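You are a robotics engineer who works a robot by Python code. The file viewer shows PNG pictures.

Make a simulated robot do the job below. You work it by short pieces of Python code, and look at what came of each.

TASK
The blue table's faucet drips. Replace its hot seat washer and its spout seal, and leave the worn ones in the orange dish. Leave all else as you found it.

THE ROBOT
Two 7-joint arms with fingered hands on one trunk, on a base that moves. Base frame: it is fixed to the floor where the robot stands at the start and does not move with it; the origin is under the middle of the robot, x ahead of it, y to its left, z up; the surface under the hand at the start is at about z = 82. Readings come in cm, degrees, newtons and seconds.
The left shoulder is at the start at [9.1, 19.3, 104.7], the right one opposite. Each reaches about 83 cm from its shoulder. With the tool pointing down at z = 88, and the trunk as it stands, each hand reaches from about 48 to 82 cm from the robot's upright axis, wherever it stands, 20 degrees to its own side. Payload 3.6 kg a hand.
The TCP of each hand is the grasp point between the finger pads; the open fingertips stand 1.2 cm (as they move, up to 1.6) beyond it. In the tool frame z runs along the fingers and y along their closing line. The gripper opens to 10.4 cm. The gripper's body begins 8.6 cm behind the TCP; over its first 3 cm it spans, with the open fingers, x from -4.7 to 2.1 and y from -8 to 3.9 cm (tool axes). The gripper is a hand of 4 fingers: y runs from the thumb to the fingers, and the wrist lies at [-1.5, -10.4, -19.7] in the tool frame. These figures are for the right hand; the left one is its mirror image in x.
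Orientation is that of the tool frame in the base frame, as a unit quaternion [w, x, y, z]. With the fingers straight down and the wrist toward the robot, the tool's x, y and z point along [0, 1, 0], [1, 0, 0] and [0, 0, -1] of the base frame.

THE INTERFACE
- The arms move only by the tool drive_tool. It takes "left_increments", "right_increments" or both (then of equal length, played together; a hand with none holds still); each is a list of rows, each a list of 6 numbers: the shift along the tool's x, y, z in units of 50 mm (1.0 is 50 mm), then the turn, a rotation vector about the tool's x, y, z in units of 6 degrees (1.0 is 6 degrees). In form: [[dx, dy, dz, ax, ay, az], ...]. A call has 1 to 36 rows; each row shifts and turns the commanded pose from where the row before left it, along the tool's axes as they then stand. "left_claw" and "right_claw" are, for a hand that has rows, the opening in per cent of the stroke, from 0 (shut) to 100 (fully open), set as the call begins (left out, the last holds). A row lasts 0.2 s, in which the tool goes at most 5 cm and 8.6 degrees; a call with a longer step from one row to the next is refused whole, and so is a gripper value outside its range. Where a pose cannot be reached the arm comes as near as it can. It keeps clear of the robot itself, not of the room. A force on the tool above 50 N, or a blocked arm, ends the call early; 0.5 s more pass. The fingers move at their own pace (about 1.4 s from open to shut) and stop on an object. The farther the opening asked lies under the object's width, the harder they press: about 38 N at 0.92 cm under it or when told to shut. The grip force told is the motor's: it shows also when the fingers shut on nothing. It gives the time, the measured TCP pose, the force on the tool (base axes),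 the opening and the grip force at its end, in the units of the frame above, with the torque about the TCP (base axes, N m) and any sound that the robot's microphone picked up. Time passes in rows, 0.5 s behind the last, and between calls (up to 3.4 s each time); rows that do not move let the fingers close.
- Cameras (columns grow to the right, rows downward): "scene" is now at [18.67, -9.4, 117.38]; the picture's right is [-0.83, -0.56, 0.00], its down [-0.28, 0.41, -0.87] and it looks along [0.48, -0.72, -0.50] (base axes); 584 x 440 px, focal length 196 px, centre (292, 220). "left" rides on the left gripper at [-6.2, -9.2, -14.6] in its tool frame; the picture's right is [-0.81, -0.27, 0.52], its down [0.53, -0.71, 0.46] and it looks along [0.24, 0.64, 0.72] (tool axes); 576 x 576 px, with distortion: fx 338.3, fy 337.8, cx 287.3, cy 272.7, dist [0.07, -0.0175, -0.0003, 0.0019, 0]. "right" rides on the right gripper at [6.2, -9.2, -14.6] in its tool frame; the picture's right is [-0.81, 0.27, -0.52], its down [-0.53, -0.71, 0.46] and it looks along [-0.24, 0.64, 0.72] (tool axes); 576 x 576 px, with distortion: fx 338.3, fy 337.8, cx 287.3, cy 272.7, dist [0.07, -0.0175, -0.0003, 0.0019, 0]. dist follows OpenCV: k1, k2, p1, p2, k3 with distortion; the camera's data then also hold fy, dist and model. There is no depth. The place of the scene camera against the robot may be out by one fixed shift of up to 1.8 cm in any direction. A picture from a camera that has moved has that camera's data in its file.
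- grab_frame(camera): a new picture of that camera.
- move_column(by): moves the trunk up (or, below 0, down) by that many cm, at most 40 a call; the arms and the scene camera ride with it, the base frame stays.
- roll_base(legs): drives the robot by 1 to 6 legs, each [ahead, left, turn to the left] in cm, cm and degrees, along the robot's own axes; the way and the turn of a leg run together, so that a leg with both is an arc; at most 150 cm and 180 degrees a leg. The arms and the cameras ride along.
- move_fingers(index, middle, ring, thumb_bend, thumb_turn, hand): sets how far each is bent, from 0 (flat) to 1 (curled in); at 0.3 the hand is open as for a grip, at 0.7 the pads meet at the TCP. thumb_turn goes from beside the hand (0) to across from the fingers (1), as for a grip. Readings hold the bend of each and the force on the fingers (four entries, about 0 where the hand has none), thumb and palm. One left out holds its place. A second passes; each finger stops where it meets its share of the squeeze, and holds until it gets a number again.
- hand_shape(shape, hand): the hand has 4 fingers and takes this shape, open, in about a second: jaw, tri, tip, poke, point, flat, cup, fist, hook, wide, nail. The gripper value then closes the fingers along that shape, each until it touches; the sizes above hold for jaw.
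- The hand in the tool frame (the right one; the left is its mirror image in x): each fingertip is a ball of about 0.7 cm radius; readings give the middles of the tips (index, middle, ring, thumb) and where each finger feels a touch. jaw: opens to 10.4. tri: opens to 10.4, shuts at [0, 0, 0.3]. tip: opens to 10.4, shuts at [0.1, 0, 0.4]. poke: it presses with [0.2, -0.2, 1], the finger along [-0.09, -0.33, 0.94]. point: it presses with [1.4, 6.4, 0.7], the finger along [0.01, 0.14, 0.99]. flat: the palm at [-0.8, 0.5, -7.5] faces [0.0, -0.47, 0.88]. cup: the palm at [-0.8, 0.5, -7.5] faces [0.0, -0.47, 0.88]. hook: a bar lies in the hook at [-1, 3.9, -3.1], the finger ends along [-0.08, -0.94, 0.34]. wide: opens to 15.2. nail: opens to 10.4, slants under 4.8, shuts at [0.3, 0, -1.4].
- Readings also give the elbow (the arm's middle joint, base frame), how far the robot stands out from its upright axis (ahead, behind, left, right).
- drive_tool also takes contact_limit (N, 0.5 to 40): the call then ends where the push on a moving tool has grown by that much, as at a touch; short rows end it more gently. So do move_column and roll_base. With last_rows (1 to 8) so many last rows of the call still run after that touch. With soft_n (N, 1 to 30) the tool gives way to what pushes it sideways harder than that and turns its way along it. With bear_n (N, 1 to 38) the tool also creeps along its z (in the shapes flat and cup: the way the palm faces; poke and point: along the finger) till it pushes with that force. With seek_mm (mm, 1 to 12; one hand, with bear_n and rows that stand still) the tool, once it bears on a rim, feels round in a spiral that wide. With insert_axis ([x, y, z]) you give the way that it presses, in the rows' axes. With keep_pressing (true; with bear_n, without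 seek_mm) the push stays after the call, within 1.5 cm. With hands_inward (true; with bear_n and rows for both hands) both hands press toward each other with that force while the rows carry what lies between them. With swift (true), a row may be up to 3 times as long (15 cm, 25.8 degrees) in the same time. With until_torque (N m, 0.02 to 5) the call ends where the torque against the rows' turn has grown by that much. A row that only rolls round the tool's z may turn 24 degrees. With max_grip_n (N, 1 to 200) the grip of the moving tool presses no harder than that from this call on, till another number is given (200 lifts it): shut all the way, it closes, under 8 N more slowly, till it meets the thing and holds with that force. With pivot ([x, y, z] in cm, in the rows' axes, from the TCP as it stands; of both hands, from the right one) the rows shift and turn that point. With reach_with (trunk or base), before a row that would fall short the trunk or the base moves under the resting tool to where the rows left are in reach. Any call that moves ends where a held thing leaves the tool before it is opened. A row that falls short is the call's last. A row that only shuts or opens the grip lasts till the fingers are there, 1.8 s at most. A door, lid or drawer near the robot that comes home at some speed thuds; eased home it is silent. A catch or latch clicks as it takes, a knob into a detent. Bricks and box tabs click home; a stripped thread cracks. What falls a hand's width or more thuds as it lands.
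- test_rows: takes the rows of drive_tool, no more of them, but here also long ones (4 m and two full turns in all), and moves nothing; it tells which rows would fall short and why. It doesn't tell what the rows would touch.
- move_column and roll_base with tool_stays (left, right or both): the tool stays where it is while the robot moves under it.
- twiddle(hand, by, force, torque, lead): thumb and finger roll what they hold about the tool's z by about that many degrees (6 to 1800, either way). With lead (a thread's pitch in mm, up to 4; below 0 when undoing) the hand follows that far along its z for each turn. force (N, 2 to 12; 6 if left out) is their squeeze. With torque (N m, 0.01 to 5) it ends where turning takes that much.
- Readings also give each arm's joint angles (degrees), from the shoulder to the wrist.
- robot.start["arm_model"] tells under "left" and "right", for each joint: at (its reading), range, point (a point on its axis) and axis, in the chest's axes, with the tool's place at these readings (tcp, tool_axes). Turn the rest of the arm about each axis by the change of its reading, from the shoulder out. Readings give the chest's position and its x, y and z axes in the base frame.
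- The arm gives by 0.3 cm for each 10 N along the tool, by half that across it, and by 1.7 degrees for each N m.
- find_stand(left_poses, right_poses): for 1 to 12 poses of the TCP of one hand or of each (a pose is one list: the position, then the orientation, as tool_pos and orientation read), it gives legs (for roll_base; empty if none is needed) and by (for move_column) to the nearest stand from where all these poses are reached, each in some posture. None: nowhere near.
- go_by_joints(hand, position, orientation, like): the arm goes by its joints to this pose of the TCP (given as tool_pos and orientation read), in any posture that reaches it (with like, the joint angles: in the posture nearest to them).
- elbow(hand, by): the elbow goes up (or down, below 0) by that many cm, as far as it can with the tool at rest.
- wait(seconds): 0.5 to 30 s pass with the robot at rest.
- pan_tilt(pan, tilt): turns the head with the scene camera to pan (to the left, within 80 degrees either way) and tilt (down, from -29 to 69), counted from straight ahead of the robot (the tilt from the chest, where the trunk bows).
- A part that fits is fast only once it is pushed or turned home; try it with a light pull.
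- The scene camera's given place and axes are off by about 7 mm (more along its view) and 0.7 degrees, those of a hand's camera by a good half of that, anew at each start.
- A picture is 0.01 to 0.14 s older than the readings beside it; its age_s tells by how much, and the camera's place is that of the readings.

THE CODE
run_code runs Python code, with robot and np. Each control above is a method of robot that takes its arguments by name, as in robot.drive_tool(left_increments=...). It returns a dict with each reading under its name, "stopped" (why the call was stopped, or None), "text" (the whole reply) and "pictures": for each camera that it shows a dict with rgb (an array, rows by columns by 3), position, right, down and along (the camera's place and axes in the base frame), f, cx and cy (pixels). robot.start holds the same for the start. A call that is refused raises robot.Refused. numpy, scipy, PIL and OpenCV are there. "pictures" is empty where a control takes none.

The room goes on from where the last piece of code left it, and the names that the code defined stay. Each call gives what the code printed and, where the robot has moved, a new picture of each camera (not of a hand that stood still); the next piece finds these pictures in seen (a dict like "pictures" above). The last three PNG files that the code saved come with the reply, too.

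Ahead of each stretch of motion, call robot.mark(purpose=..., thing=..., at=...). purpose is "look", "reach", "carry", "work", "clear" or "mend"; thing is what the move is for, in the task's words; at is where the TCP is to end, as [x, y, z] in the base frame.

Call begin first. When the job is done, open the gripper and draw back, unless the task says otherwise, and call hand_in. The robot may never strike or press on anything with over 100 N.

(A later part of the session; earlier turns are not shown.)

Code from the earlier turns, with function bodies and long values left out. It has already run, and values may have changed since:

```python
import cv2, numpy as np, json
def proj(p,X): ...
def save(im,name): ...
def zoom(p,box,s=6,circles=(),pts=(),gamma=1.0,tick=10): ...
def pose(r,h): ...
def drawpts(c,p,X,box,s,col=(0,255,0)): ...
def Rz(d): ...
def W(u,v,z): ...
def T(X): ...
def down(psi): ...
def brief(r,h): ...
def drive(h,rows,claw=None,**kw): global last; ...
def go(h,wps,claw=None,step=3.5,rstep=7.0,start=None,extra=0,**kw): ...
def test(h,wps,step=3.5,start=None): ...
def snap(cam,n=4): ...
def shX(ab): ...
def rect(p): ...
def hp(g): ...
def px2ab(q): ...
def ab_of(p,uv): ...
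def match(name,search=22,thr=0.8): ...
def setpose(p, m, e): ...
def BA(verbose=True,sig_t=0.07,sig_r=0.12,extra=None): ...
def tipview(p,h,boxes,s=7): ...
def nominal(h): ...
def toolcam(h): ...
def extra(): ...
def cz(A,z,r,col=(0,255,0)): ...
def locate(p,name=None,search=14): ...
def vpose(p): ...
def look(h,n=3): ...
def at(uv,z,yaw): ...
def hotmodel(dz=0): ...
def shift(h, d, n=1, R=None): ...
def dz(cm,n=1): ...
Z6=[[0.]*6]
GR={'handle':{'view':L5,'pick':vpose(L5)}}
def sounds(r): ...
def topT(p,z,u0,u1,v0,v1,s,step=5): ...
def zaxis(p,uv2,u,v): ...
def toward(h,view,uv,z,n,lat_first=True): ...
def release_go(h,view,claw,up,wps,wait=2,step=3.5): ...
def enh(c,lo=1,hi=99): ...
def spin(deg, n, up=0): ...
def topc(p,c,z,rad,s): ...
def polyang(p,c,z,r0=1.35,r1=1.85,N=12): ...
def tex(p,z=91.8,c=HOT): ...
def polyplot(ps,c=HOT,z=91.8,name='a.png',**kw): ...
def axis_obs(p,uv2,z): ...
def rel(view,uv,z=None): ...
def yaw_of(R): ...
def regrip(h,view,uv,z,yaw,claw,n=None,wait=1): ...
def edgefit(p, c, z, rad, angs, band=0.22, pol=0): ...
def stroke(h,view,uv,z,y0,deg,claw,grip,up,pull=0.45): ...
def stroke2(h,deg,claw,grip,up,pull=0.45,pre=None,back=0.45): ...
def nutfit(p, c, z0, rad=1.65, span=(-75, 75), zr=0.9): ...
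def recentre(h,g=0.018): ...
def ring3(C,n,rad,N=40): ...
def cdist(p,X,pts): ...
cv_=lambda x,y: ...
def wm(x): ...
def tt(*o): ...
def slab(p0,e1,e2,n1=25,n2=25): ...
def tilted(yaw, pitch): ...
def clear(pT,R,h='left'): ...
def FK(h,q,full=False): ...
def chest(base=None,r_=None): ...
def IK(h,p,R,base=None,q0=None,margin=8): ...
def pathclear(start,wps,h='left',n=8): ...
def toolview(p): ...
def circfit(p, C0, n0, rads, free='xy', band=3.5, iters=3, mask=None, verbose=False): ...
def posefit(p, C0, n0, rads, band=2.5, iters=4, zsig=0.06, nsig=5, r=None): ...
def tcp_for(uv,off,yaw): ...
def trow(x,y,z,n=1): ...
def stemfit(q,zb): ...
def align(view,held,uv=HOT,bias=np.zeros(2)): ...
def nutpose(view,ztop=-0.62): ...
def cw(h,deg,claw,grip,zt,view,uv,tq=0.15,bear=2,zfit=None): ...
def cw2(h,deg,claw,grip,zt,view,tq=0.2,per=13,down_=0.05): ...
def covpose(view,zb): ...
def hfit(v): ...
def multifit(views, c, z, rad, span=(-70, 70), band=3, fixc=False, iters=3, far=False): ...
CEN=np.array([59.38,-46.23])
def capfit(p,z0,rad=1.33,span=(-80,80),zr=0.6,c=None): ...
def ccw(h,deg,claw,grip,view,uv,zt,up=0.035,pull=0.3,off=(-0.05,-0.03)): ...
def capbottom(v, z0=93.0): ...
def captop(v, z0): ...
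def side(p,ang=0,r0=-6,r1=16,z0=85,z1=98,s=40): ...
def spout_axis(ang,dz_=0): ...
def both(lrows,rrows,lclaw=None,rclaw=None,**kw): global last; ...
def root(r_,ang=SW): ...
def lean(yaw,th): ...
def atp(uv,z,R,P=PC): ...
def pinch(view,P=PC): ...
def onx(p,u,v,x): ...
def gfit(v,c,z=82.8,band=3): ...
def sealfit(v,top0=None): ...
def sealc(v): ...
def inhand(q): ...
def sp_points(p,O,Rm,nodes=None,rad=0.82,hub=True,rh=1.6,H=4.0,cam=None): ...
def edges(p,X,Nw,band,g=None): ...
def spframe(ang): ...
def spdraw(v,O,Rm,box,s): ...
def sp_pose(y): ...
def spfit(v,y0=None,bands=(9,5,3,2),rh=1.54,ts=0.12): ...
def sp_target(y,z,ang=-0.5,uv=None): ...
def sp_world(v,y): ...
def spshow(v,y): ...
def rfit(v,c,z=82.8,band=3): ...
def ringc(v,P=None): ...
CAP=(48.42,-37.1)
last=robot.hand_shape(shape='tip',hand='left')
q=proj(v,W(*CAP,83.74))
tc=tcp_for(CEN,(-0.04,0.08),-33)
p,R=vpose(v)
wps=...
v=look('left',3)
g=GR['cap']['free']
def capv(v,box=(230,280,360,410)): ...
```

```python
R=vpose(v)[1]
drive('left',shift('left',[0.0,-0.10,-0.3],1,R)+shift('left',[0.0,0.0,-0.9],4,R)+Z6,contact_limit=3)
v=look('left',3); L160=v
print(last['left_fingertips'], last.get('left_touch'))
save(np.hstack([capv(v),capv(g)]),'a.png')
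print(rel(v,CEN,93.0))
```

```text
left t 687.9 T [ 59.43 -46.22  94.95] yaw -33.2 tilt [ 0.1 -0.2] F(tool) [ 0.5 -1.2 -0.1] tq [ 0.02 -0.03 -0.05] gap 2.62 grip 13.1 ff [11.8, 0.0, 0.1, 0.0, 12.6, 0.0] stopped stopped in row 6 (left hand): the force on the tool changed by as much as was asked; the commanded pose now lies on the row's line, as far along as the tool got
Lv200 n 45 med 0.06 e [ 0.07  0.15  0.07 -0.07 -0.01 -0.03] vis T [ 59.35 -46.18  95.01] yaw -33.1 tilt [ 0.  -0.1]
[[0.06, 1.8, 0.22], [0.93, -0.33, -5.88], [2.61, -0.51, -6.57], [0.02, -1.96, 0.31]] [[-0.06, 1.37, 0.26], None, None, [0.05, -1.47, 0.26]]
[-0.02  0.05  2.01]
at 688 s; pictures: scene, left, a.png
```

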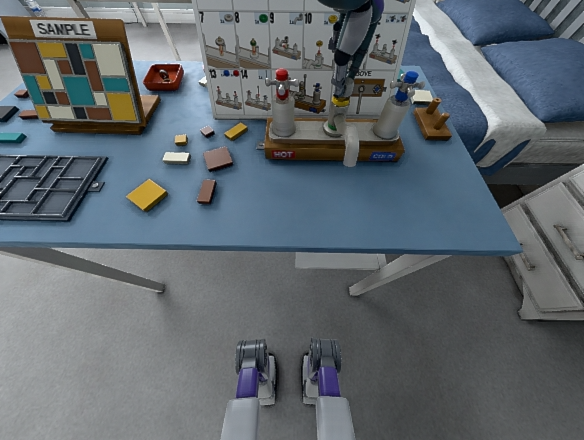

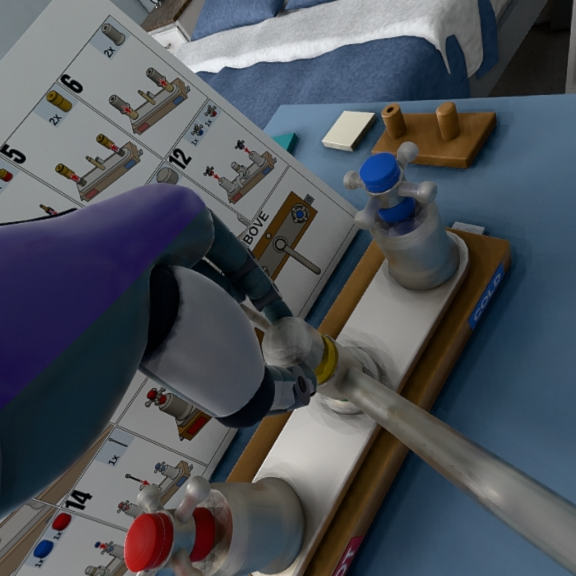

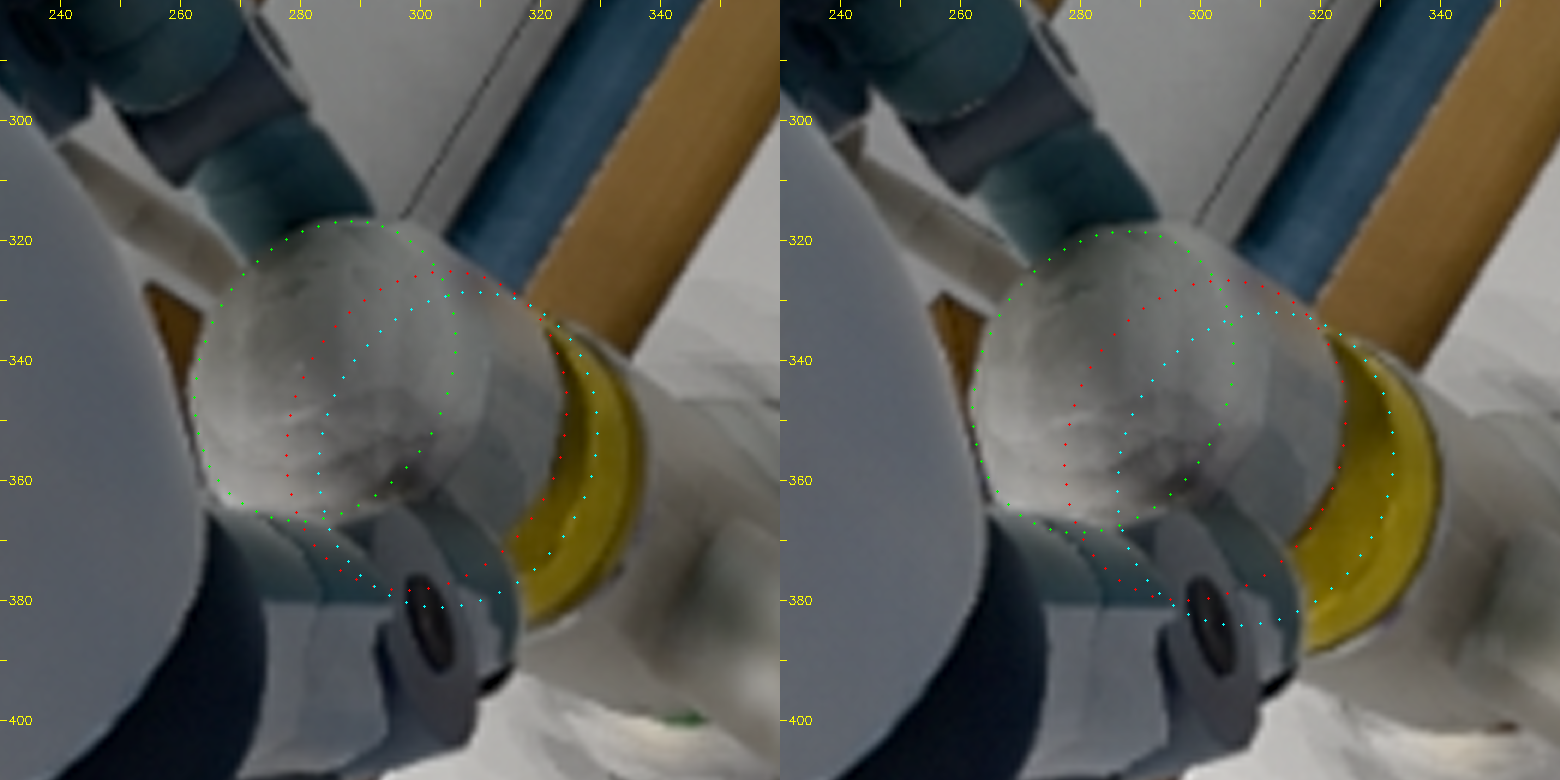

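```python
robot.mark(purpose='work',thing='spout cap',at=[float(x) for x in W(*CEN,94.3)])
drive('left',Z6+spin(-84,6),until_torque=0.15,bear_n=3); sounds(last)
v=look('left',3); L161=v
print(last['left_fingertips'], last.get('left_touch'))
save(capv(v),'a.png')
print(rel(v,CEN,93.0)); turned=84
```

```text
left t 689.8 T [ 59.37 -46.32  94.93] yaw -117.2 tilt [ 0.2 -0.5] F(tool) [ 1.1  0.3 -1.9] tq [-0.02  0.    0.01] gap 2.64 grip 13.3 ff [12.4, 0.0, 0.1, 0.0, 12.4, 0.0] stopped None
Lv201 n 26 med 0.07 e [-0.01  0.03 -0.04 -0.01 -0.02 -0.02] vis T [ 59.42 -46.19  94.92] yaw -117.3 tilt [ 0.2 -0.6]
[[0.11, 1.92, 0.25], [0.93, -0.33, -5.88], [2.61, -0.51, -6.57], [-0.08, -1.97, 0.3]] [[0.0, 1.35, 0.31], None, None, [-0.13, -1.37, 0.17]]
[-0.03  0.04  1.92]
at 690 s; pictures: scene, left, a.png
```

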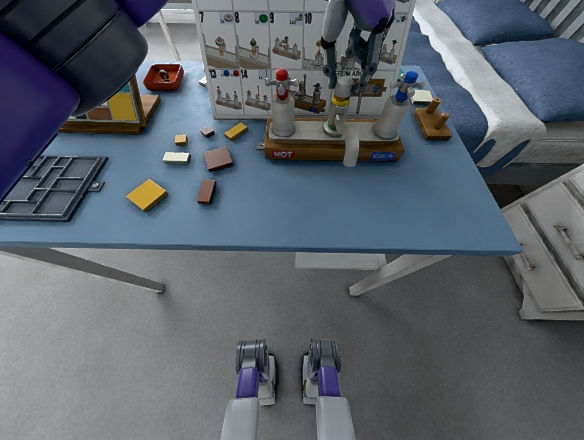

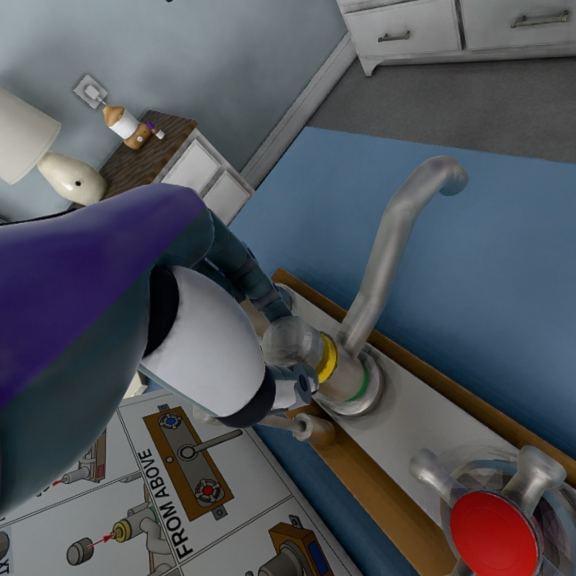

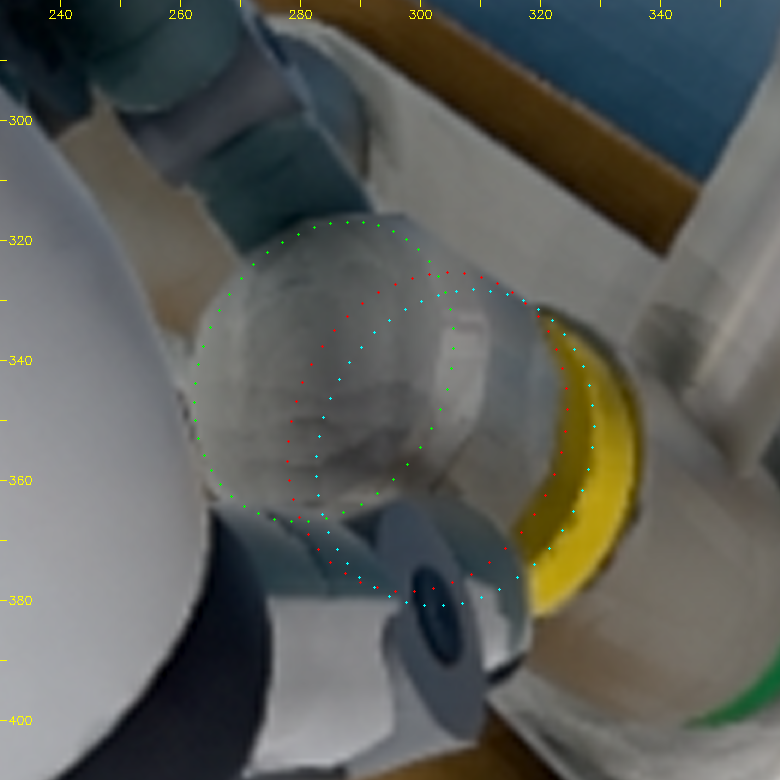

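```python
V=[v]
for i in range(2):
    v=cw('left',84,36,13,94.8,v,CEN,tq=0.15,bear=2.5); V.append(v); turned+=84
    print(turned, last.get('left_touch'), capfit(v,95.1,rad=1.3))
def capv2(v,zb,box=(240,290,360,400),s=5):
    return zoom(v,box,s,circles=[(W(*CEN,zb+1.74),1.3),(W(*CEN,zb),1.46,(255,0,0)),(W(*CEN,93.0),1.47,(0,255,255))],gamma=0.8)
save(np.hstack([capv2(x,93.55) for x in V]),'a.png')
```

```text
left t 692.5 T [ 59.39 -46.2   94.68] yaw -32.9 tilt [-0.  -0.4] F(tool) [-0.   0.3 -0.1] tq [ 0.01  0.01 -0.  ] gap 3.87 grip 0.0 ff [0.1, 0.0, 0.0, 0.0, 0.0, 0.1] stopped None
left t 695.6 T [ 59.44 -46.37  94.45] yaw -117.4 tilt [ 0.2 -0.5] F(tool) [-0.1  3.  -2.3] tq [-0.02  0.01 -0.01] gap 2.62 grip 12.6 ff [13.9, 0.1, 0.0, 0.0, 11.2, 0.0] stopped None
Lv202 n 25 med 0.05 e [-0.07 -0.    0.01  0.04 -0.07  0.03] vis T [ 59.41 -46.26  94.53] yaw -117.3 tilt [ 0.1 -0.5]
168 [[-0.01, 1.4, 0.41], None, None, [-0.02, -1.47, 0.25]] (11.23, 95.42, 24)
left t 698.3 T [ 59.47 -46.3   94.72] yaw -33.1 tilt [ 0.3 -0.4] F(tool) [-0.3 -0.  -0.2] tq [-0.01 -0.01 -0.  ] gap 3.77 grip 0.1 ff [0.0, 0.0, 0.0, 0.1, 0.0, 0.1] stopped None
left t 701.2 T [ 59.25 -46.35  94.52] yaw -117.2 tilt [ 0.1 -0.4] F(tool) [ 0.8  1.8 -3. ] tq [-0.02 -0.02 -0.05] gap 2.35 grip 13.2 ff [13.8, 0.0, 0.0, 0.0, 11.3, 0.0] stopped None
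Lv203 n 25 med 0.07 e [-0.05 -0.    0.01  0.03 -0.19 -0.05] vis T [ 59.4  -46.27  94.57] yaw -117.1 tilt [-0.  -0.6]
252 [[-0.12, 1.51, 0.31], None, None, [0.0, -1.66, 0.24]] (11.17, 95.38, 28)
at 701 s; pictures: scene, left, a.png
```

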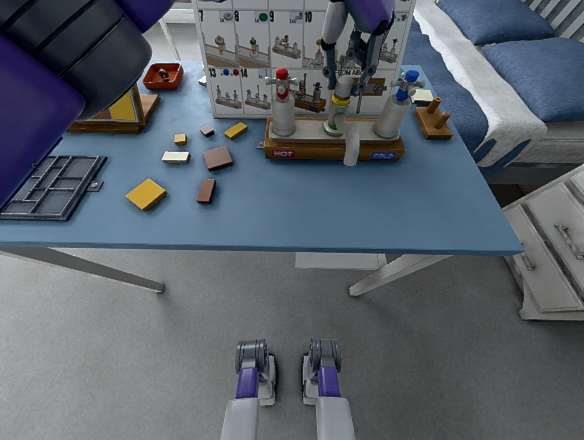

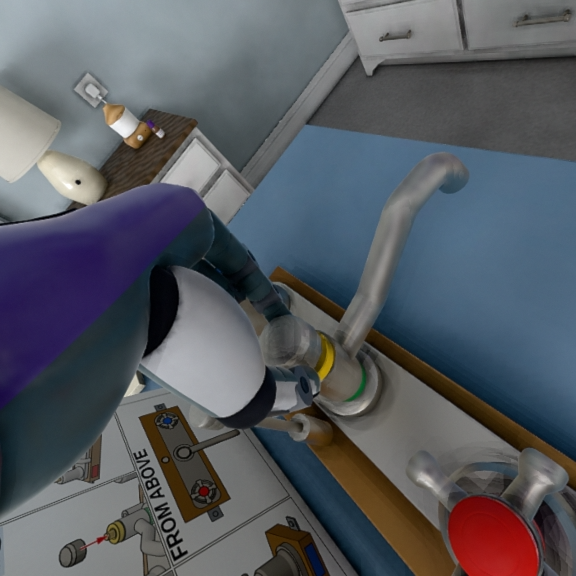

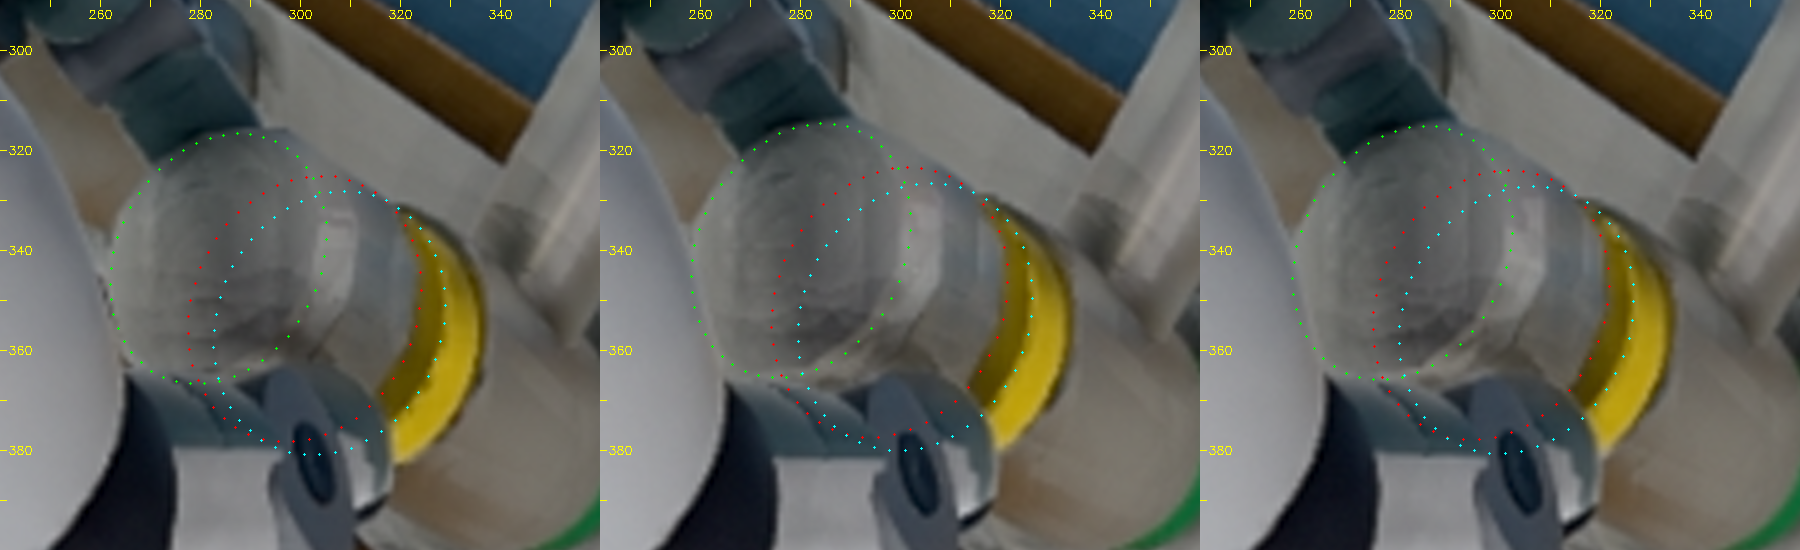

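```python
for x in [L160]+V:
    try: print(capbottom(x), capfit(x,95.1,rad=1.3))
    except Exception as e: print(e)
```

```text
(np.float64(92.02), np.float64(93.36)) (9.13, 95.1, 18)
(np.float64(91.98), np.float64(93.46)) (8.81, 95.42, 12)
(np.float64(92.02), np.float64(93.48)) (11.23, 95.42, 24)
(np.float64(92.04), np.float64(93.44)) (11.17, 95.38, 28)
at 701 s; pictures: none, as the robot has not moved
```

```python
for i in range(4):
    v=cw('left',84,36,13,94.75-0.035*i,v,CEN,tq=0.15,bear=2); V.append(v); turned+=84
    print(turned, last.get('left_touch'), capfit(v,95.1,rad=1.3), capbottom(v))
    if last['stopped']: break
save(np.hstack([capv2(x,93.55) for x in (V[0],V[3],V[-1])]),'a.png')
```

```text
left t 704.2 T [ 59.53 -46.4   94.8 ] yaw -33.1 tilt [ 0.3 -0.4] F(tool) [ 0.9 -0.4  0.5] tq [ 0.01  0.02 -0.02] gap 3.53 grip 0.1 ff [0.0, 0.0, 0.0, 0.1, 0.1, 0.0] stopped None
left t 707.1 T [ 59.45 -46.4   94.58] yaw -117.2 tilt [-0.2 -0.4] F(tool) [-2.3  1.4 -0.2] tq [-0.01 -0.01 -0.06] gap 2.12 grip 13.0 ff [14.0, 0.1, 0.0, 0.0, 12.1, 0.1] stopped None
Lv204 n 25 med 0.06 e [ 0.01  0.09 -0.04 -0.01  0.01 -0.03] vis T [ 59.47 -46.36  94.59] yaw -117.1 tilt [-0.1 -0.5]
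336 [[-0.01, 1.34, 0.34], None, None, [-0.28, -1.56, 0.3]] (9.65, 95.34, 16) (np.float64(92.0), np.float64(93.38))
left t 709.9 T [ 59.65 -46.4   94.77] yaw -33.1 tilt [-0.  -0.2] F(tool) [ 0.9 -0.1 -0. ] tq [ 0.02  0.01 -0.02] gap 3.45 grip 0.1 ff [0.0, 0.1, 0.0, 0.0, 0.1, 0.1] stopped None
left t 712.6 T [ 59.46 -46.55  94.57] yaw -117.1 tilt [-0.2 -0.7] F(tool) [-4.5  3.1 -2.1] tq [-0.04 -0.01 -0.04] gap 2.14 grip 13.3 ff [15.3, 0.1, 0.1, 0.1, 12.6, 0.1] stopped None
Lv205 n 24 med 0.06 e [-0.01 -0.    0.08  0.03  0.03  0.01] vis T [ 59.46 -46.44  94.58] yaw -117.2 tilt [-0.2 -0.5]
420 [[-0.22, 1.27, 0.53], None, None, [-0.16, -1.73, 0.32]] (8.72, 94.8, 8) (np.float64(92.02), np.float64(93.34))
left t 716.0 T [ 59.51 -46.57  94.56] yaw -33.3 tilt [ 0.3 -0.2] F(tool) [-0.2 -0.5  0.6] tq [-0.02 -0.01 -0.01] gap 3.74 grip 0.1 ff [0.0, 0.0, 0.1, 0.0, 0.1, 0.0] stopped None
left t 719.0 T [ 59.34 -46.5   94.5 ] yaw -117.3 tilt [-0.3 -0.3] F(tool) [-5.5  0.7 -1.2] tq [ 0.02 -0.01 -0.03] gap 2.36 grip 13.2 ff [12.6, 0.0, 0.0, 0.0, 13.2, 0.0] stopped None
Lv206 n 24 med 0.07 e [ 0.01  0.06  0.06 -0.    0.07  0.03] vis T [ 59.3  -46.45  94.44] yaw -117.2 tilt [-0.3 -0.4]
504 [[-0.09, 1.2, 0.34], None, None, [-0.17, -1.73, 0.3]] (11.96, 95.28, 28) (np.float64(92.0), np.float64(93.28))
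left t 721.8 T [ 59.37 -46.47  94.51] yaw -32.9 tilt [-0.2  0. ] F(tool) [-0.3  0.1  0.3] tq [ 0.02 -0.01 -0.02] gap 3.72 grip 0.1 ff [0.0, 0.0, 0.0, 0.0, 0.0, 0.0] stopped None
left t 724.7 T [ 59.03 -46.44  94.46] yaw -117.4 tilt [-0.4 -0.3] F(tool) [-6.2  1.5 -2.8] tq [ 0.03  0.03 -0.04] gap 2.29 grip 12.7 ff [13.1, 0.0, 0.0, 0.0, 13.7, 0.0] stopped None
Lv207 n 24 med 0.08 e [ 0.01  0.03 -0.02  0.03  0.06 -0.05] vis T [ 59.22 -46.24  94.35] yaw -117.3 tilt [-0.2 -0.3]
588 [[0.12, 1.27, 0.42], None, None, [0.03, -1.6, 0.32]] (12.15, 95.18, 8) (np.float64(91.98), np.float64(93.2))
at 725 s; pictures: scene, a.png
```

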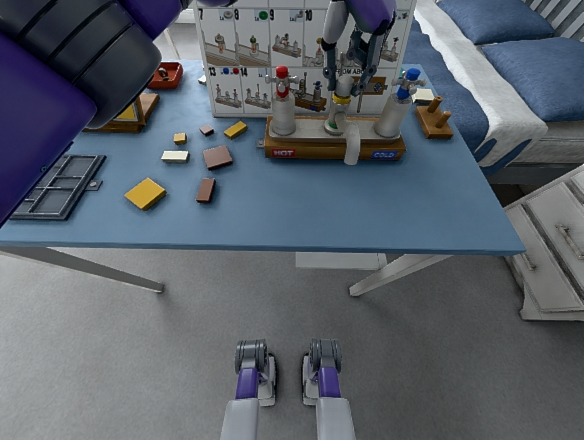

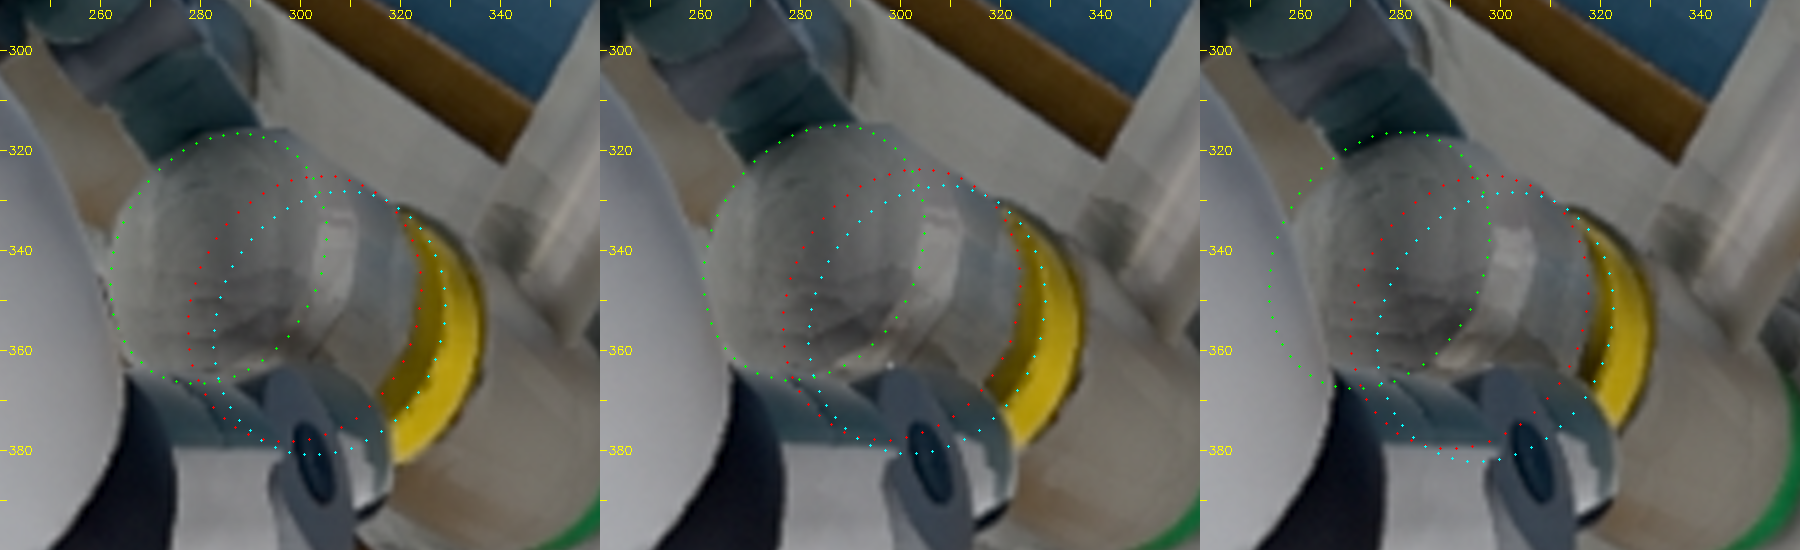

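```python
TG=np.array([59.36,-46.20])
def cw3(pre,zt,grip=13,tq=0.15,deg=84,per=17,claw=36):
    y=yaw_of(pose(last,'left')[1]); back=-33-y
    drive('left',Z6+shift('left',pre)+spin(back,int(np.ceil(abs(back)/20))),claw=claw)
    v0=look('left',2); e=np.r_[TG,zt]-T(vpose(v0)[0])
    drive('left',Z6+spin(-deg,int(np.ceil(deg/per)),up=-0.035),claw=0,max_grip_n=grip,until_torque=tq); sounds(last)
    v1=look('left',2)
    return v0,v1,e
pre=np.array([0.03,0.2,0.05]); S=[]
for i in range(3):
    v0,v,e=cw3(pre,94.5-0.035*i); V.append(v); S.append(v0); turned+=84
    pre=np.clip(e*0.7,-0.25,0.25)
    print('  >>',turned,e.round(2), last.get('left_touch'), capfit(v,95.0,rad=1.3), capbottom(v))
    if last['stopped']: break
save(np.hstack([capv2(x,93.25) for x in (S[-1],V[-2],V[-1])]),'a.png')
```

```text
left t 727.8 T [ 59.42 -46.22  94.29] yaw -32.5 tilt [ 0.4 -0.2] F(tool) [-0.3  0.4 -0.1] tq [-0.01 -0.    0.02] gap 3.58 grip 0.1 ff [0.0, 1.5, 0.1, 0.1, 0.1, 0.1] stopped None
Lv208 n 45 med 0.07 e [-0.01 -0.07 -0.09  0.12 -0.01 -0.11] vis T [ 59.35 -46.24  94.28] yaw -32.7 tilt [ 0.4 -0.2]
left t 730.1 T [ 59.34 -46.36  94.27] yaw -116.8 tilt [-0.4 -0.4] F(tool) [ 1.7 -2.2  0.2] tq [-0.01  0.02  0.03] gap 2.23 grip 12.6 ff [10.9, 0.0, 0.0, 0.0, 12.6, 0.0] stopped None
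Lv209 n 25 med 0.07 e [-0.07 -0.01 -0.01 -0.05 -0.07 -0.01] vis T [ 59.34 -46.27  94.26] yaw -116.8 tilt [-0.4 -0.5]
  >> 672 [0.01 0.04 0.22] [[-0.02, 1.32, 0.37], None, None, [-0.11, -1.64, 0.27]] (11.4, 95.14, 18) (np.float64(92.02), np.float64(93.24))
left t 732.8 T [ 59.49 -46.15  94.53] yaw -32.5 tilt [-0.  -0.4] F(tool) [-0.8 -0.4  0. ] tq [-0.01 -0.02 -0.  ] gap 3.55 grip 0.2 ff [0.1, 0.0, 0.0, 0.0, 0.1, 0.0] stopped None
Lv210 n 45 med 0.06 e [ 0.08 -0.04  0.11  0.03  0.01 -0.01] vis T [ 59.38 -46.14  94.44] yaw -32.6 tilt [-0.1 -0.3]
left t 735.2 T [ 59.44 -46.33  94.39] yaw -117.0 tilt [-0.4 -0.4] F(tool) [ 1.3 -1.3  0.6] tq [-0.02  0.01 -0.03] gap 2.17 grip 12.8 ff [11.8, 0.1, 0.0, 0.0, 13.0, 0.0] stopped None
Lv211 n 25 med 0.06 e [ 0.08 -0.01  0.04  0.01 -0.   -0.1 ] vis T [ 59.38 -46.21  94.41] yaw -116.8 tilt [-0.4 -0.4]
  >> 756 [-0.02 -0.06  0.02] [[0.03, 1.36, 0.36], None, None, [0.17, -1.57, 0.31]] (10.03, 95.14, 22) (np.float64(92.02), np.float64(93.2))
left t 738.1 T [ 59.54 -46.24  94.43] yaw -33.1 tilt [ 0.2 -0.3] F(tool) [-0.3  0.7  0. ] tq [-0.03 -0.01  0.01] gap 3.47 grip 0.2 ff [0.1, 0.0, 0.0, 0.0, 0.0, 0.1] stopped None
Lv212 n 44 med 0.06 e [ 0.08 -0.08  0.01 -0.07  0.01 -0.03] vis T [ 59.44 -46.26  94.45] yaw -33.0 tilt [ 0.3 -0.3]
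left t 740.4 T [ 59.25 -46.32  94.5 ] yaw -117.2 tilt [ 0.  -0.6] F(tool) [ 3.6  0.6 -0.1] tq [-0.03  0.04 -0.03] gap 2.16 grip 11.3 ff [13.9, 0.0, 0.0, 0.0, 12.3, 0.1] stopped None
Lv213 n 25 med 0.06 e [-0.03  0.01  0.03  0.04 -0.04 -0.06] vis T [ 59.4  -46.27  94.39] yaw -117.1 tilt [-0.  -0.6]
  >> 840 [-0.08  0.06 -0.02] [[-0.06, 1.39, 0.4], None, None, [0.14, -1.6, 0.28]] (9.76, 95.1, 28) (np.float64(92.04), np.float64(93.14))
at 740 s; pictures: scene, a.png
```

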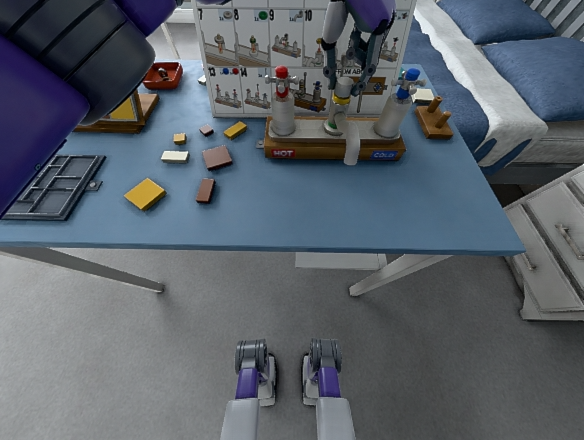

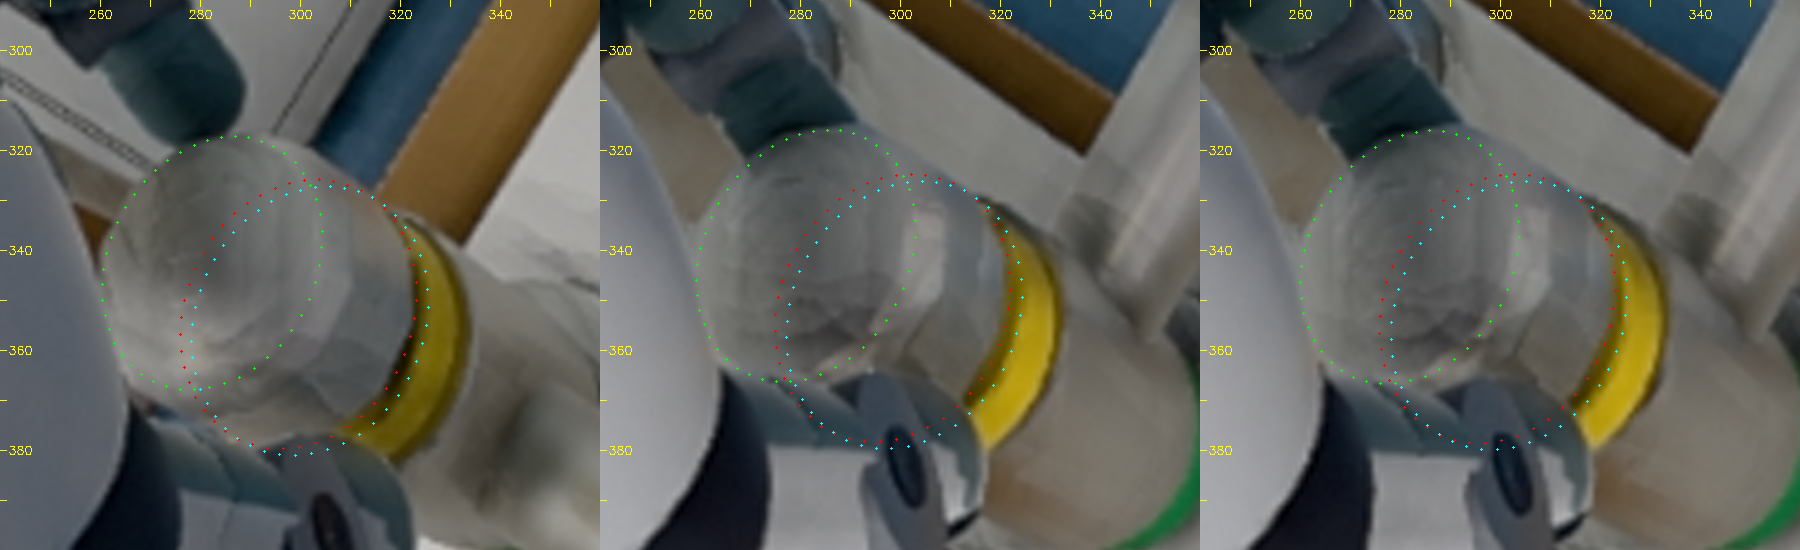

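```python
def cw3(pre,zt,grip=13,tq=0.15,deg=82,per=17,claw=36,y0=-35):
    y=yaw_of(pose(last,'left')[1]); back=y0-y
    drive('left',Z6+shift('left',pre)+spin(back,int(np.ceil(abs(back)/20))),claw=claw)
    v0=look('left',2); e=np.r_[TG,zt]-T(vpose(v0)[0])
    drive('left',Z6+spin(-deg,int(np.ceil(deg/per)),up=-0.035),claw=0,max_grip_n=grip,until_torque=tq); sounds(last)
    v1=look('left',2)
    return v0,v1,e
pre[2]+=0.03
for i in range(5):
    v0,v,e=cw3(pre,94.42); V.append(v); S.append(v0); turned+=yaw_of(vpose(v0)[1])-yaw_of(vpose(v)[1])
    pre=np.clip(e*0.6,-0.25,0.25)+[0,0,0.035]
    print('  >>',round(turned),e.round(2), last.get('left_touch'), capfit(v,94.9,rad=1.3), capbottom(v))
    if last['stopped']: break
save(np.hstack([capv2(x,93.1) for x in (S[-1],V[-2],V[-1])]),'a.png')
```

```text
left t 743.1 T [ 59.4  -46.24  94.34] yaw -34.6 tilt [ 0.3 -0.5] F(tool) [ 0.4  0.4 -0.1] tq [-0.02 -0.04 -0.  ] gap 3.81 grip 0.0 ff [0.0, 0.1, 0.1, 0.0, 0.0, 0.0] stopped None
Lv214 n 42 med 0.05 e [-0.01 -0.05  0.08  0.07  0.01 -0.08] vis T [ 59.38 -46.21  94.36] yaw -34.7 tilt [ 0.3 -0.4]
left t 745.8 T [ 59.37 -46.28  94.31] yaw -116.8 tilt [ 0.1 -0.2] F(tool) [ 1.8 -0.7 -0.5] tq [ 0.03  0.01 -0.06] gap 2.49 grip 13.0 ff [11.8, 0.0, 0.0, 0.0, 12.6, 0.0] stopped None
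Lv215 n 26 med 0.06 e [ 0.02 -0.01 -0.    0.04 -0.03 -0.02] vis T [ 59.3  -46.15  94.31] yaw -116.8 tilt [ 0.2 -0.2]
  >> 922 [-0.02  0.01  0.06] [[-0.04, 1.45, 0.26], None, None, [0.11, -1.47, 0.26]] (12.3, 95.04, 28) (np.float64(92.0), np.float64(93.12))
left t 748.5 T [ 59.27 -46.13  94.32] yaw -35.1 tilt [ 0.2 -0.1] F(tool) [ 0.  -0.3 -0.3] tq [0.01 0.01 0.01] gap 3.82 grip 0.0 ff [0.0, 0.1, 0.1, 0.0, 0.0, 0.0] stopped None
Lv216 n 43 med 0.07 e [ 0.09  0.01 -0.01 -0.05 -0.01  0.03] vis T [ 59.34 -46.17  94.39] yaw -34.9 tilt [0.2 0.1]
left t 750.8 T [ 59.33 -46.26  94.47] yaw -117.3 tilt [-0.1 -0.6] F(tool) [ 3.  -0.7  0.3] tq [0.02 0.02 0.  ] gap 2.35 grip 12.9 ff [10.8, 0.0, 0.1, 0.0, 12.3, 0.1] stopped None
Lv217 n 25 med 0.08 e [-0.   -0.   -0.06  0.01  0.09 -0.01] vis T [ 59.36 -46.17  94.39] yaw -117.3 tilt [-0.1 -0.5]
  >> 1004 [ 0.02 -0.03  0.03] [[0.1, 1.42, 0.43], None, None, [-0.07, -1.5, 0.33]] (11.05, 95.0, 14) (np.float64(92.02), np.float64(93.08))
left t 753.5 T [ 59.34 -46.28  94.45] yaw -34.8 tilt [ 0.1 -0.2] F(tool) [-0.3 -0.8  0.4] tq [ 0.01  0.01 -0.03] gap 3.75 grip 0.0 ff [0.0, 0.0, 0.0, 0.0, 0.1, 0.1] stopped None
Lv218 n 43 med 0.07 e [ 0.01 -0.03 -0.05  0.04 -0.01  0.06] vis T [ 59.3  -46.25  94.38] yaw -34.8 tilt [ 0.2 -0.1]
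left t 756.0 T [ 59.39 -46.33  94.34] yaw -116.7 tilt [-0.1 -0.7] F(tool) [ 1.9 -1.8  0.1] tq [ 0.05  0.02 -0.07] gap 2.57 grip 13.1 ff [11.2, 0.0, 0.0, 0.0, 13.3, 0.0] stopped None
Lv219 n 26 med 0.08 e [-0.    0.03 -0.01 -0.05 -0.01 -0.03] vis T [ 59.36 -46.16  94.34] yaw -116.7 tilt [-0.1 -0.6]
  >> 1086 [0.06 0.05 0.04] [[-0.06, 1.44, 0.33], None, None, [-0.03, -1.49, 0.28]] (11.41, 94.94, 18) (np.float64(91.98), np.float64(93.04))
left t 758.8 T [ 59.47 -46.11  94.33] yaw -35.3 tilt [ 0.1 -0.1] F(tool) [ 1.2 -0.3  0.8] tq [-0.02 -0.01  0.  ] gap 3.81 grip 0.1 ff [0.0, 0.1, 0.0, 0.0, 0.0, 0.0] stopped None
Lv220 n 42 med 0.06 e [-0.01 -0.01  0.06 -0.04 -0.04  0.03] vis T [ 59.33 -46.1   94.33] yaw -35.2 tilt [ 0.1 -0. ]
left t 761.3 T [ 59.47 -46.09  94.3 ] yaw -117.0 tilt [-0.3 -0.4] F(tool) [ 3.8 -0.6 -0.3] tq [ 0.01  0.01 -0.03] gap 2.41 grip 12.8 ff [12.0, 0.0, 0.0, 0.0, 11.5, 0.0] stopped None
Lv221 n 26 med 0.06 e [ 0.03 -0.06 -0.05  0.06  0.06  0.05] vis T [ 59.39 -46.02  94.29] yaw -117.0 tilt [-0.2 -0.5]
  >> 1168 [ 0.03 -0.1   0.09] [[0.02, 1.74, 0.36], None, None, [0.09, -1.26, 0.37]] (9.76, 94.92, 28) (np.float64(92.0), np.float64(93.02))
left t 764.1 T [ 59.28 -46.31  94.46] yaw -35.3 tilt [0. 0.] F(tool) [ 0.4 -0.4 -0.5] tq [0.   0.   0.01] gap 3.64 grip 0.1 ff [0.0, 0.1, 0.0, 0.0, 0.1, 0.0] stopped None
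Lv222 n 42 med 0.05 e [-0.03 -0.06  0.   -0.05 -0.03 -0.06] vis T [ 59.31 -46.19  94.41] yaw -35.2 tilt [0.1 0. ]
left t 766.4 T [ 59.49 -46.27  94.36] yaw -117.2 tilt [-0.  -0.9] F(tool) [-2.2  0.6  0.2] tq [-0.    0.01 -0.06] gap 2.42 grip 12.7 ff [11.7, 0.1, 0.1, 0.0, 11.6, 0.1] stopped None
Lv223 n 25 med 0.08 e [-0.04  0.04  0.05 -0.06 -0.01 -0.11] vis T [ 59.47 -46.2   94.35] yaw -117.1 tilt [ 0. -1.]
  >> 1250 [ 0.05 -0.01  0.01] [[0.12, 1.5, 0.41], None, None, [-0.17, -1.52, 0.3]] (9.6, 94.86, 10) (np.float64(92.0), np.float64(93.0))
at 766 s; pictures: scene, a.png
```

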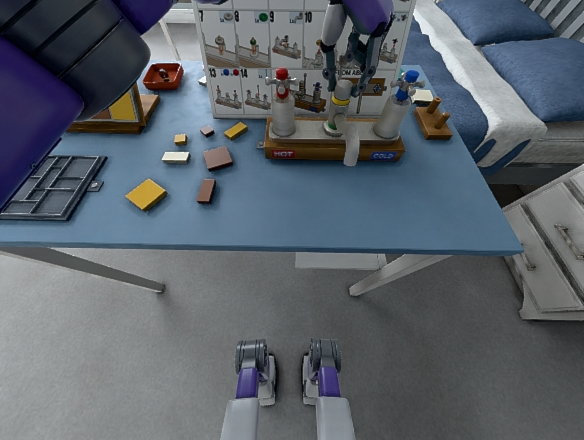

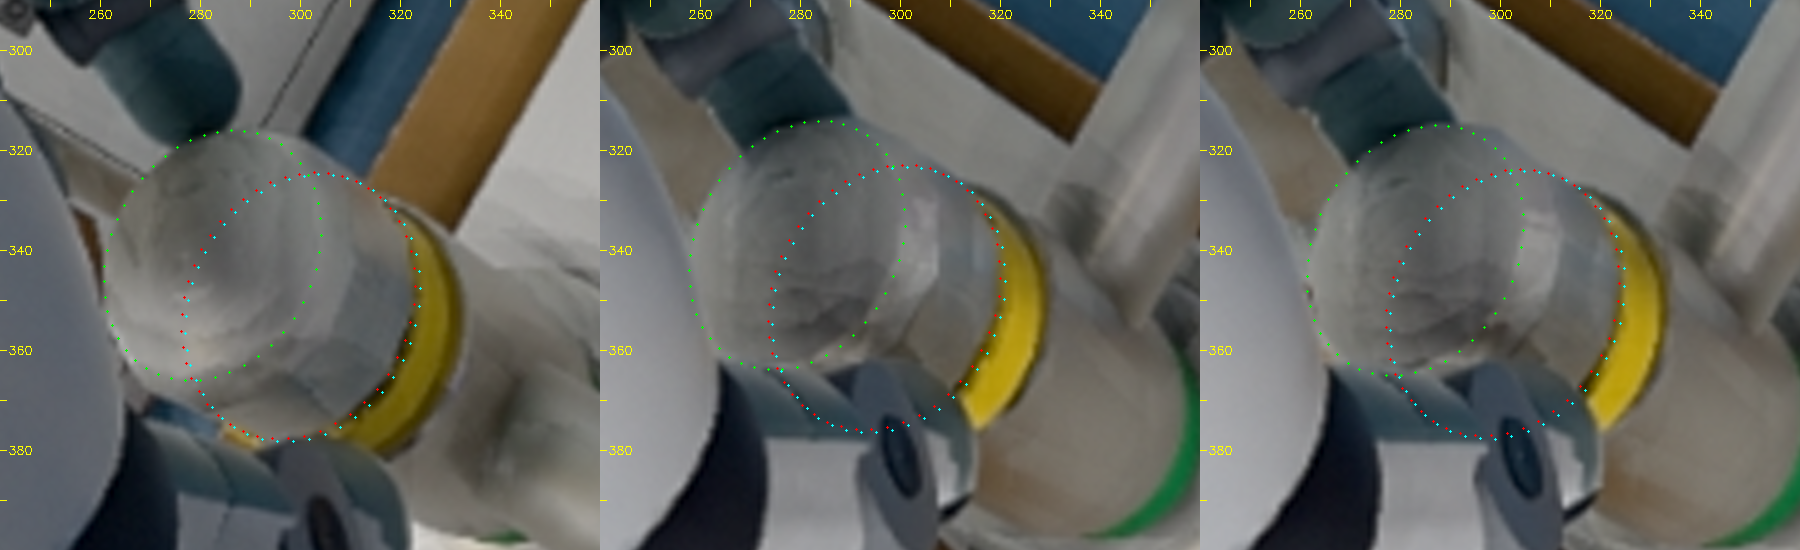

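```python
for i in range(3):
    v0,v,e=cw3(pre,94.38,grip=18,tq=0.15,per=14); V.append(v); S.append(v0); turned+=yaw_of(vpose(v0)[1])-yaw_of(vpose(v)[1])
    pre=np.clip(e*0.6,-0.25,0.25)+[0,0,0.035]
    print('  >>',round(turned),e.round(2), last.get('left_touch'), capfit(v,94.8,rad=1.3), capbottom(v))
    if last['stopped'] or abs(last['left_ft_torque'][2])>0.11: break
save(np.hstack([capv2(x,93.0) for x in (S[-1],V[-2],V[-1])]),'a.png')
```

```text
left t 769.1 T [ 59.61 -46.26  94.38] yaw -34.8 tilt [ 0.1 -0.4] F(tool) [ 0.5 -0.3 -0. ] tq [-0.02  0.03  0.01] gap 3.67 grip 0.0 ff [0.0, 0.0, 0.0, 0.0, 0.0, 0.0] stopped None
Lv224 n 42 med 0.06 e [ 0.    0.03 -0.05 -0.03 -0.01 -0.06] vis T [ 59.45 -46.2   94.4 ] yaw -34.8 tilt [ 0.1 -0.4]
left t 771.5 T [ 59.36 -46.34  94.38] yaw -117.2 tilt [-0.3 -0.4] F(tool) [-0.8  0.8 -0.1] tq [-0.01 -0.03  0.08] gap 2.1 grip 17.8 ff [17.5, 0.1, 0.0, 0.0, 17.5, 0.0] stopped None
Lv225 n 25 med 0.07 e [ 0.06 -0.05  0.12  0.05 -0.03 -0.04] vis T [ 59.51 -46.33  94.38] yaw -117.2 tilt [-0.3 -0.3]
  >> 1332 [-0.09  0.   -0.02] [[-0.02, 1.34, 0.45], None, None, [-0.21, -1.46, 0.34]] (6.6, 94.92, 20) (np.float64(92.04), np.float64(93.06))
left t 774.4 T [ 59.29 -46.38  94.37] yaw -34.7 tilt [ 0.3 -0.1] F(tool) [ 0.4 -0.4 -0.2] tq [-0.03  0.03  0.  ] gap 3.51 grip 0.1 ff [0.1, 0.0, 0.1, 0.0, 0.0, 0.0] stopped None
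Lv226 n 43 med 0.07 e [-0.01 -0.03  0.06 -0.    0.07 -0.01] vis T [ 59.34 -46.25  94.32] yaw -34.6 tilt [0.4 0. ]
left t 777.0 T [ 59.26 -46.31  94.22] yaw -116.8 tilt [-0.1 -0.3] F(tool) [ 2.3 -1.6 -0.3] tq [-0.03 -0.02 -0.03] gap 2.06 grip 17.9 ff [16.1, 0.1, 0.0, 0.0, 17.7, 0.0] stopped None
Lv227 n 26 med 0.06 e [-0.04 -0.   -0.12 -0.02 -0.06  0.06] vis T [ 59.33 -46.2   94.31] yaw -116.7 tilt [ 0.  -0.3]
  >> 1414 [0.02 0.05 0.06] [[-0.09, 1.38, 0.45], None, None, [-0.25, -1.44, 0.27]] (9.35, 94.82, 10) (np.float64(92.12), np.float64(92.96))
left t 779.7 T [ 59.52 -46.11  94.37] yaw -35.1 tilt [ 0.  -0.5] F(tool) [-0.5  0.2 -0.5] tq [0.02 0.02 0.04] gap 3.81 grip 0.1 ff [0.0, 0.0, 0.0, 0.0, 0.1, 0.0] stopped None
Lv228 n 42 med 0.07 e [ 0.06  0.12 -0.02 -0.08 -0.06  0.03] vis T [ 59.41 -46.14  94.38] yaw -35.0 tilt [ 0.1 -0.3]
left t 782.6 T [ 59.33 -46.25  94.32] yaw -117.0 tilt [-0.3 -0.5] F(tool) [3.2 0.1 0.3] tq [-0.09 -0.05 -0.13] gap 2.32 grip 17.5 ff [17.0, 0.1, 0.0, 0.0, 16.7, 0.1] stopped None
Lv229 n 26 med 0.07 e [ 0.07 -0.07 -0.02  0.02  0.02 -0.01] vis T [ 59.41 -46.14  94.32] yaw -116.9 tilt [-0.3 -0.4]
  >> 1496 [-0.05 -0.06  0.  ] [[0.02, 1.55, 0.41], None, None, [-0.06, -1.35, 0.19]] (7.01, 94.8, 16) (np.float64(92.12), np.float64(92.94))
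at 783 s; pictures: scene, a.png
```

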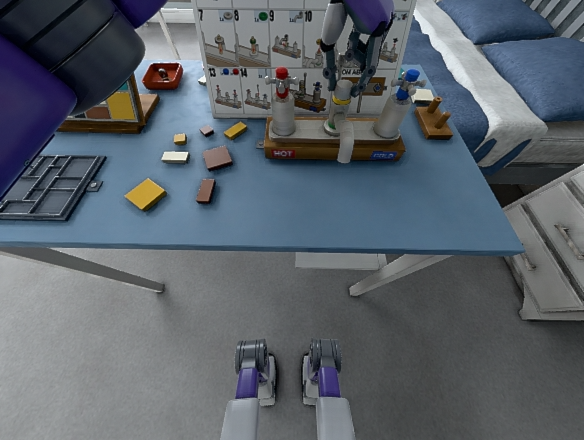

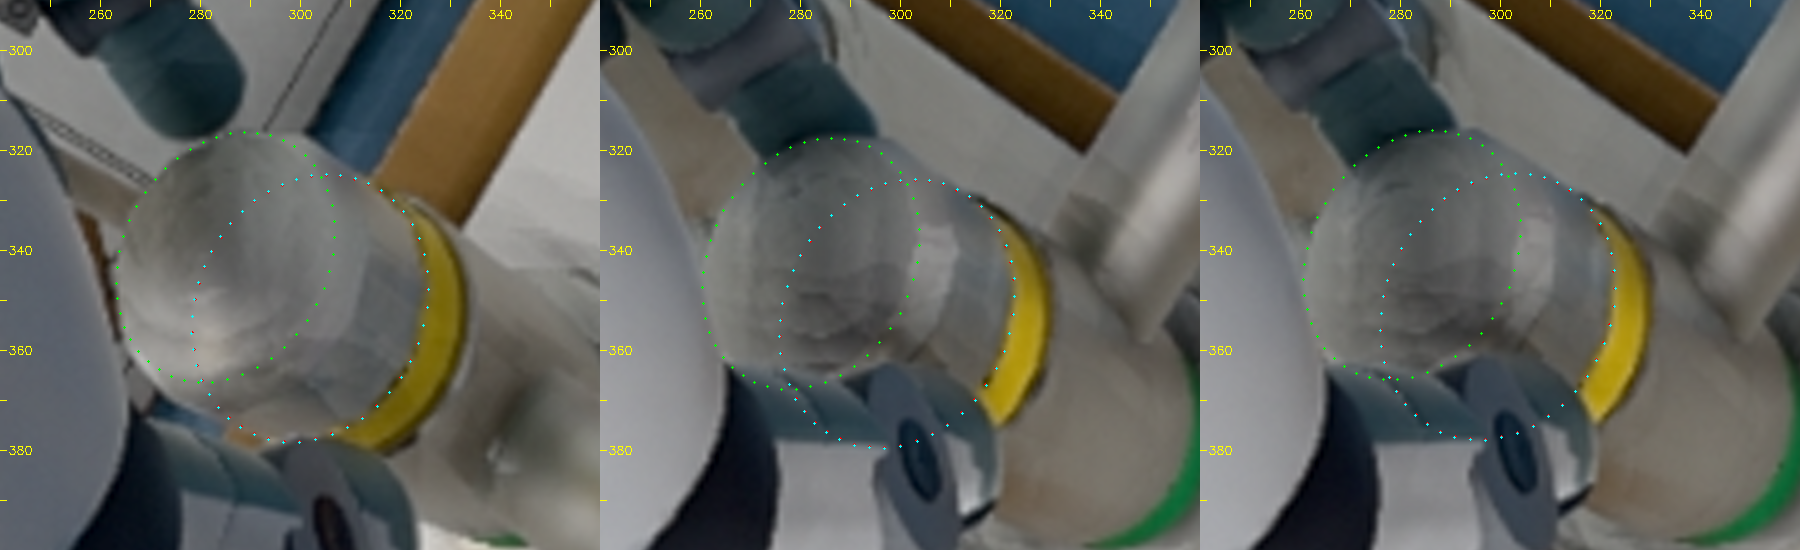

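```python
print(last['left_ft_torque'])
def spv(v,angs,box,s=3):
    c=zoom(v,box,s,gamma=0.8,tick=20)
    for a,col in zip(angs,[(0,255,0),(255,0,0),(255,0,255)]): drawpts(c,v,spout_axis(a),box,s,col)
    return c
save(np.hstack([spv(x,(0,-5,-10),(300,120,540,400),3) for x in (V[-2],V[-1])]),'a.png')
save(np.hstack([spv(x,(0,-5,-10),(300,300,576,576),3) for x in (S[-2],S[-1])]),'b.png')
```

```text
[-0.04, 0.09, 0.13]
at 783 s; pictures: a.png, b.png
```

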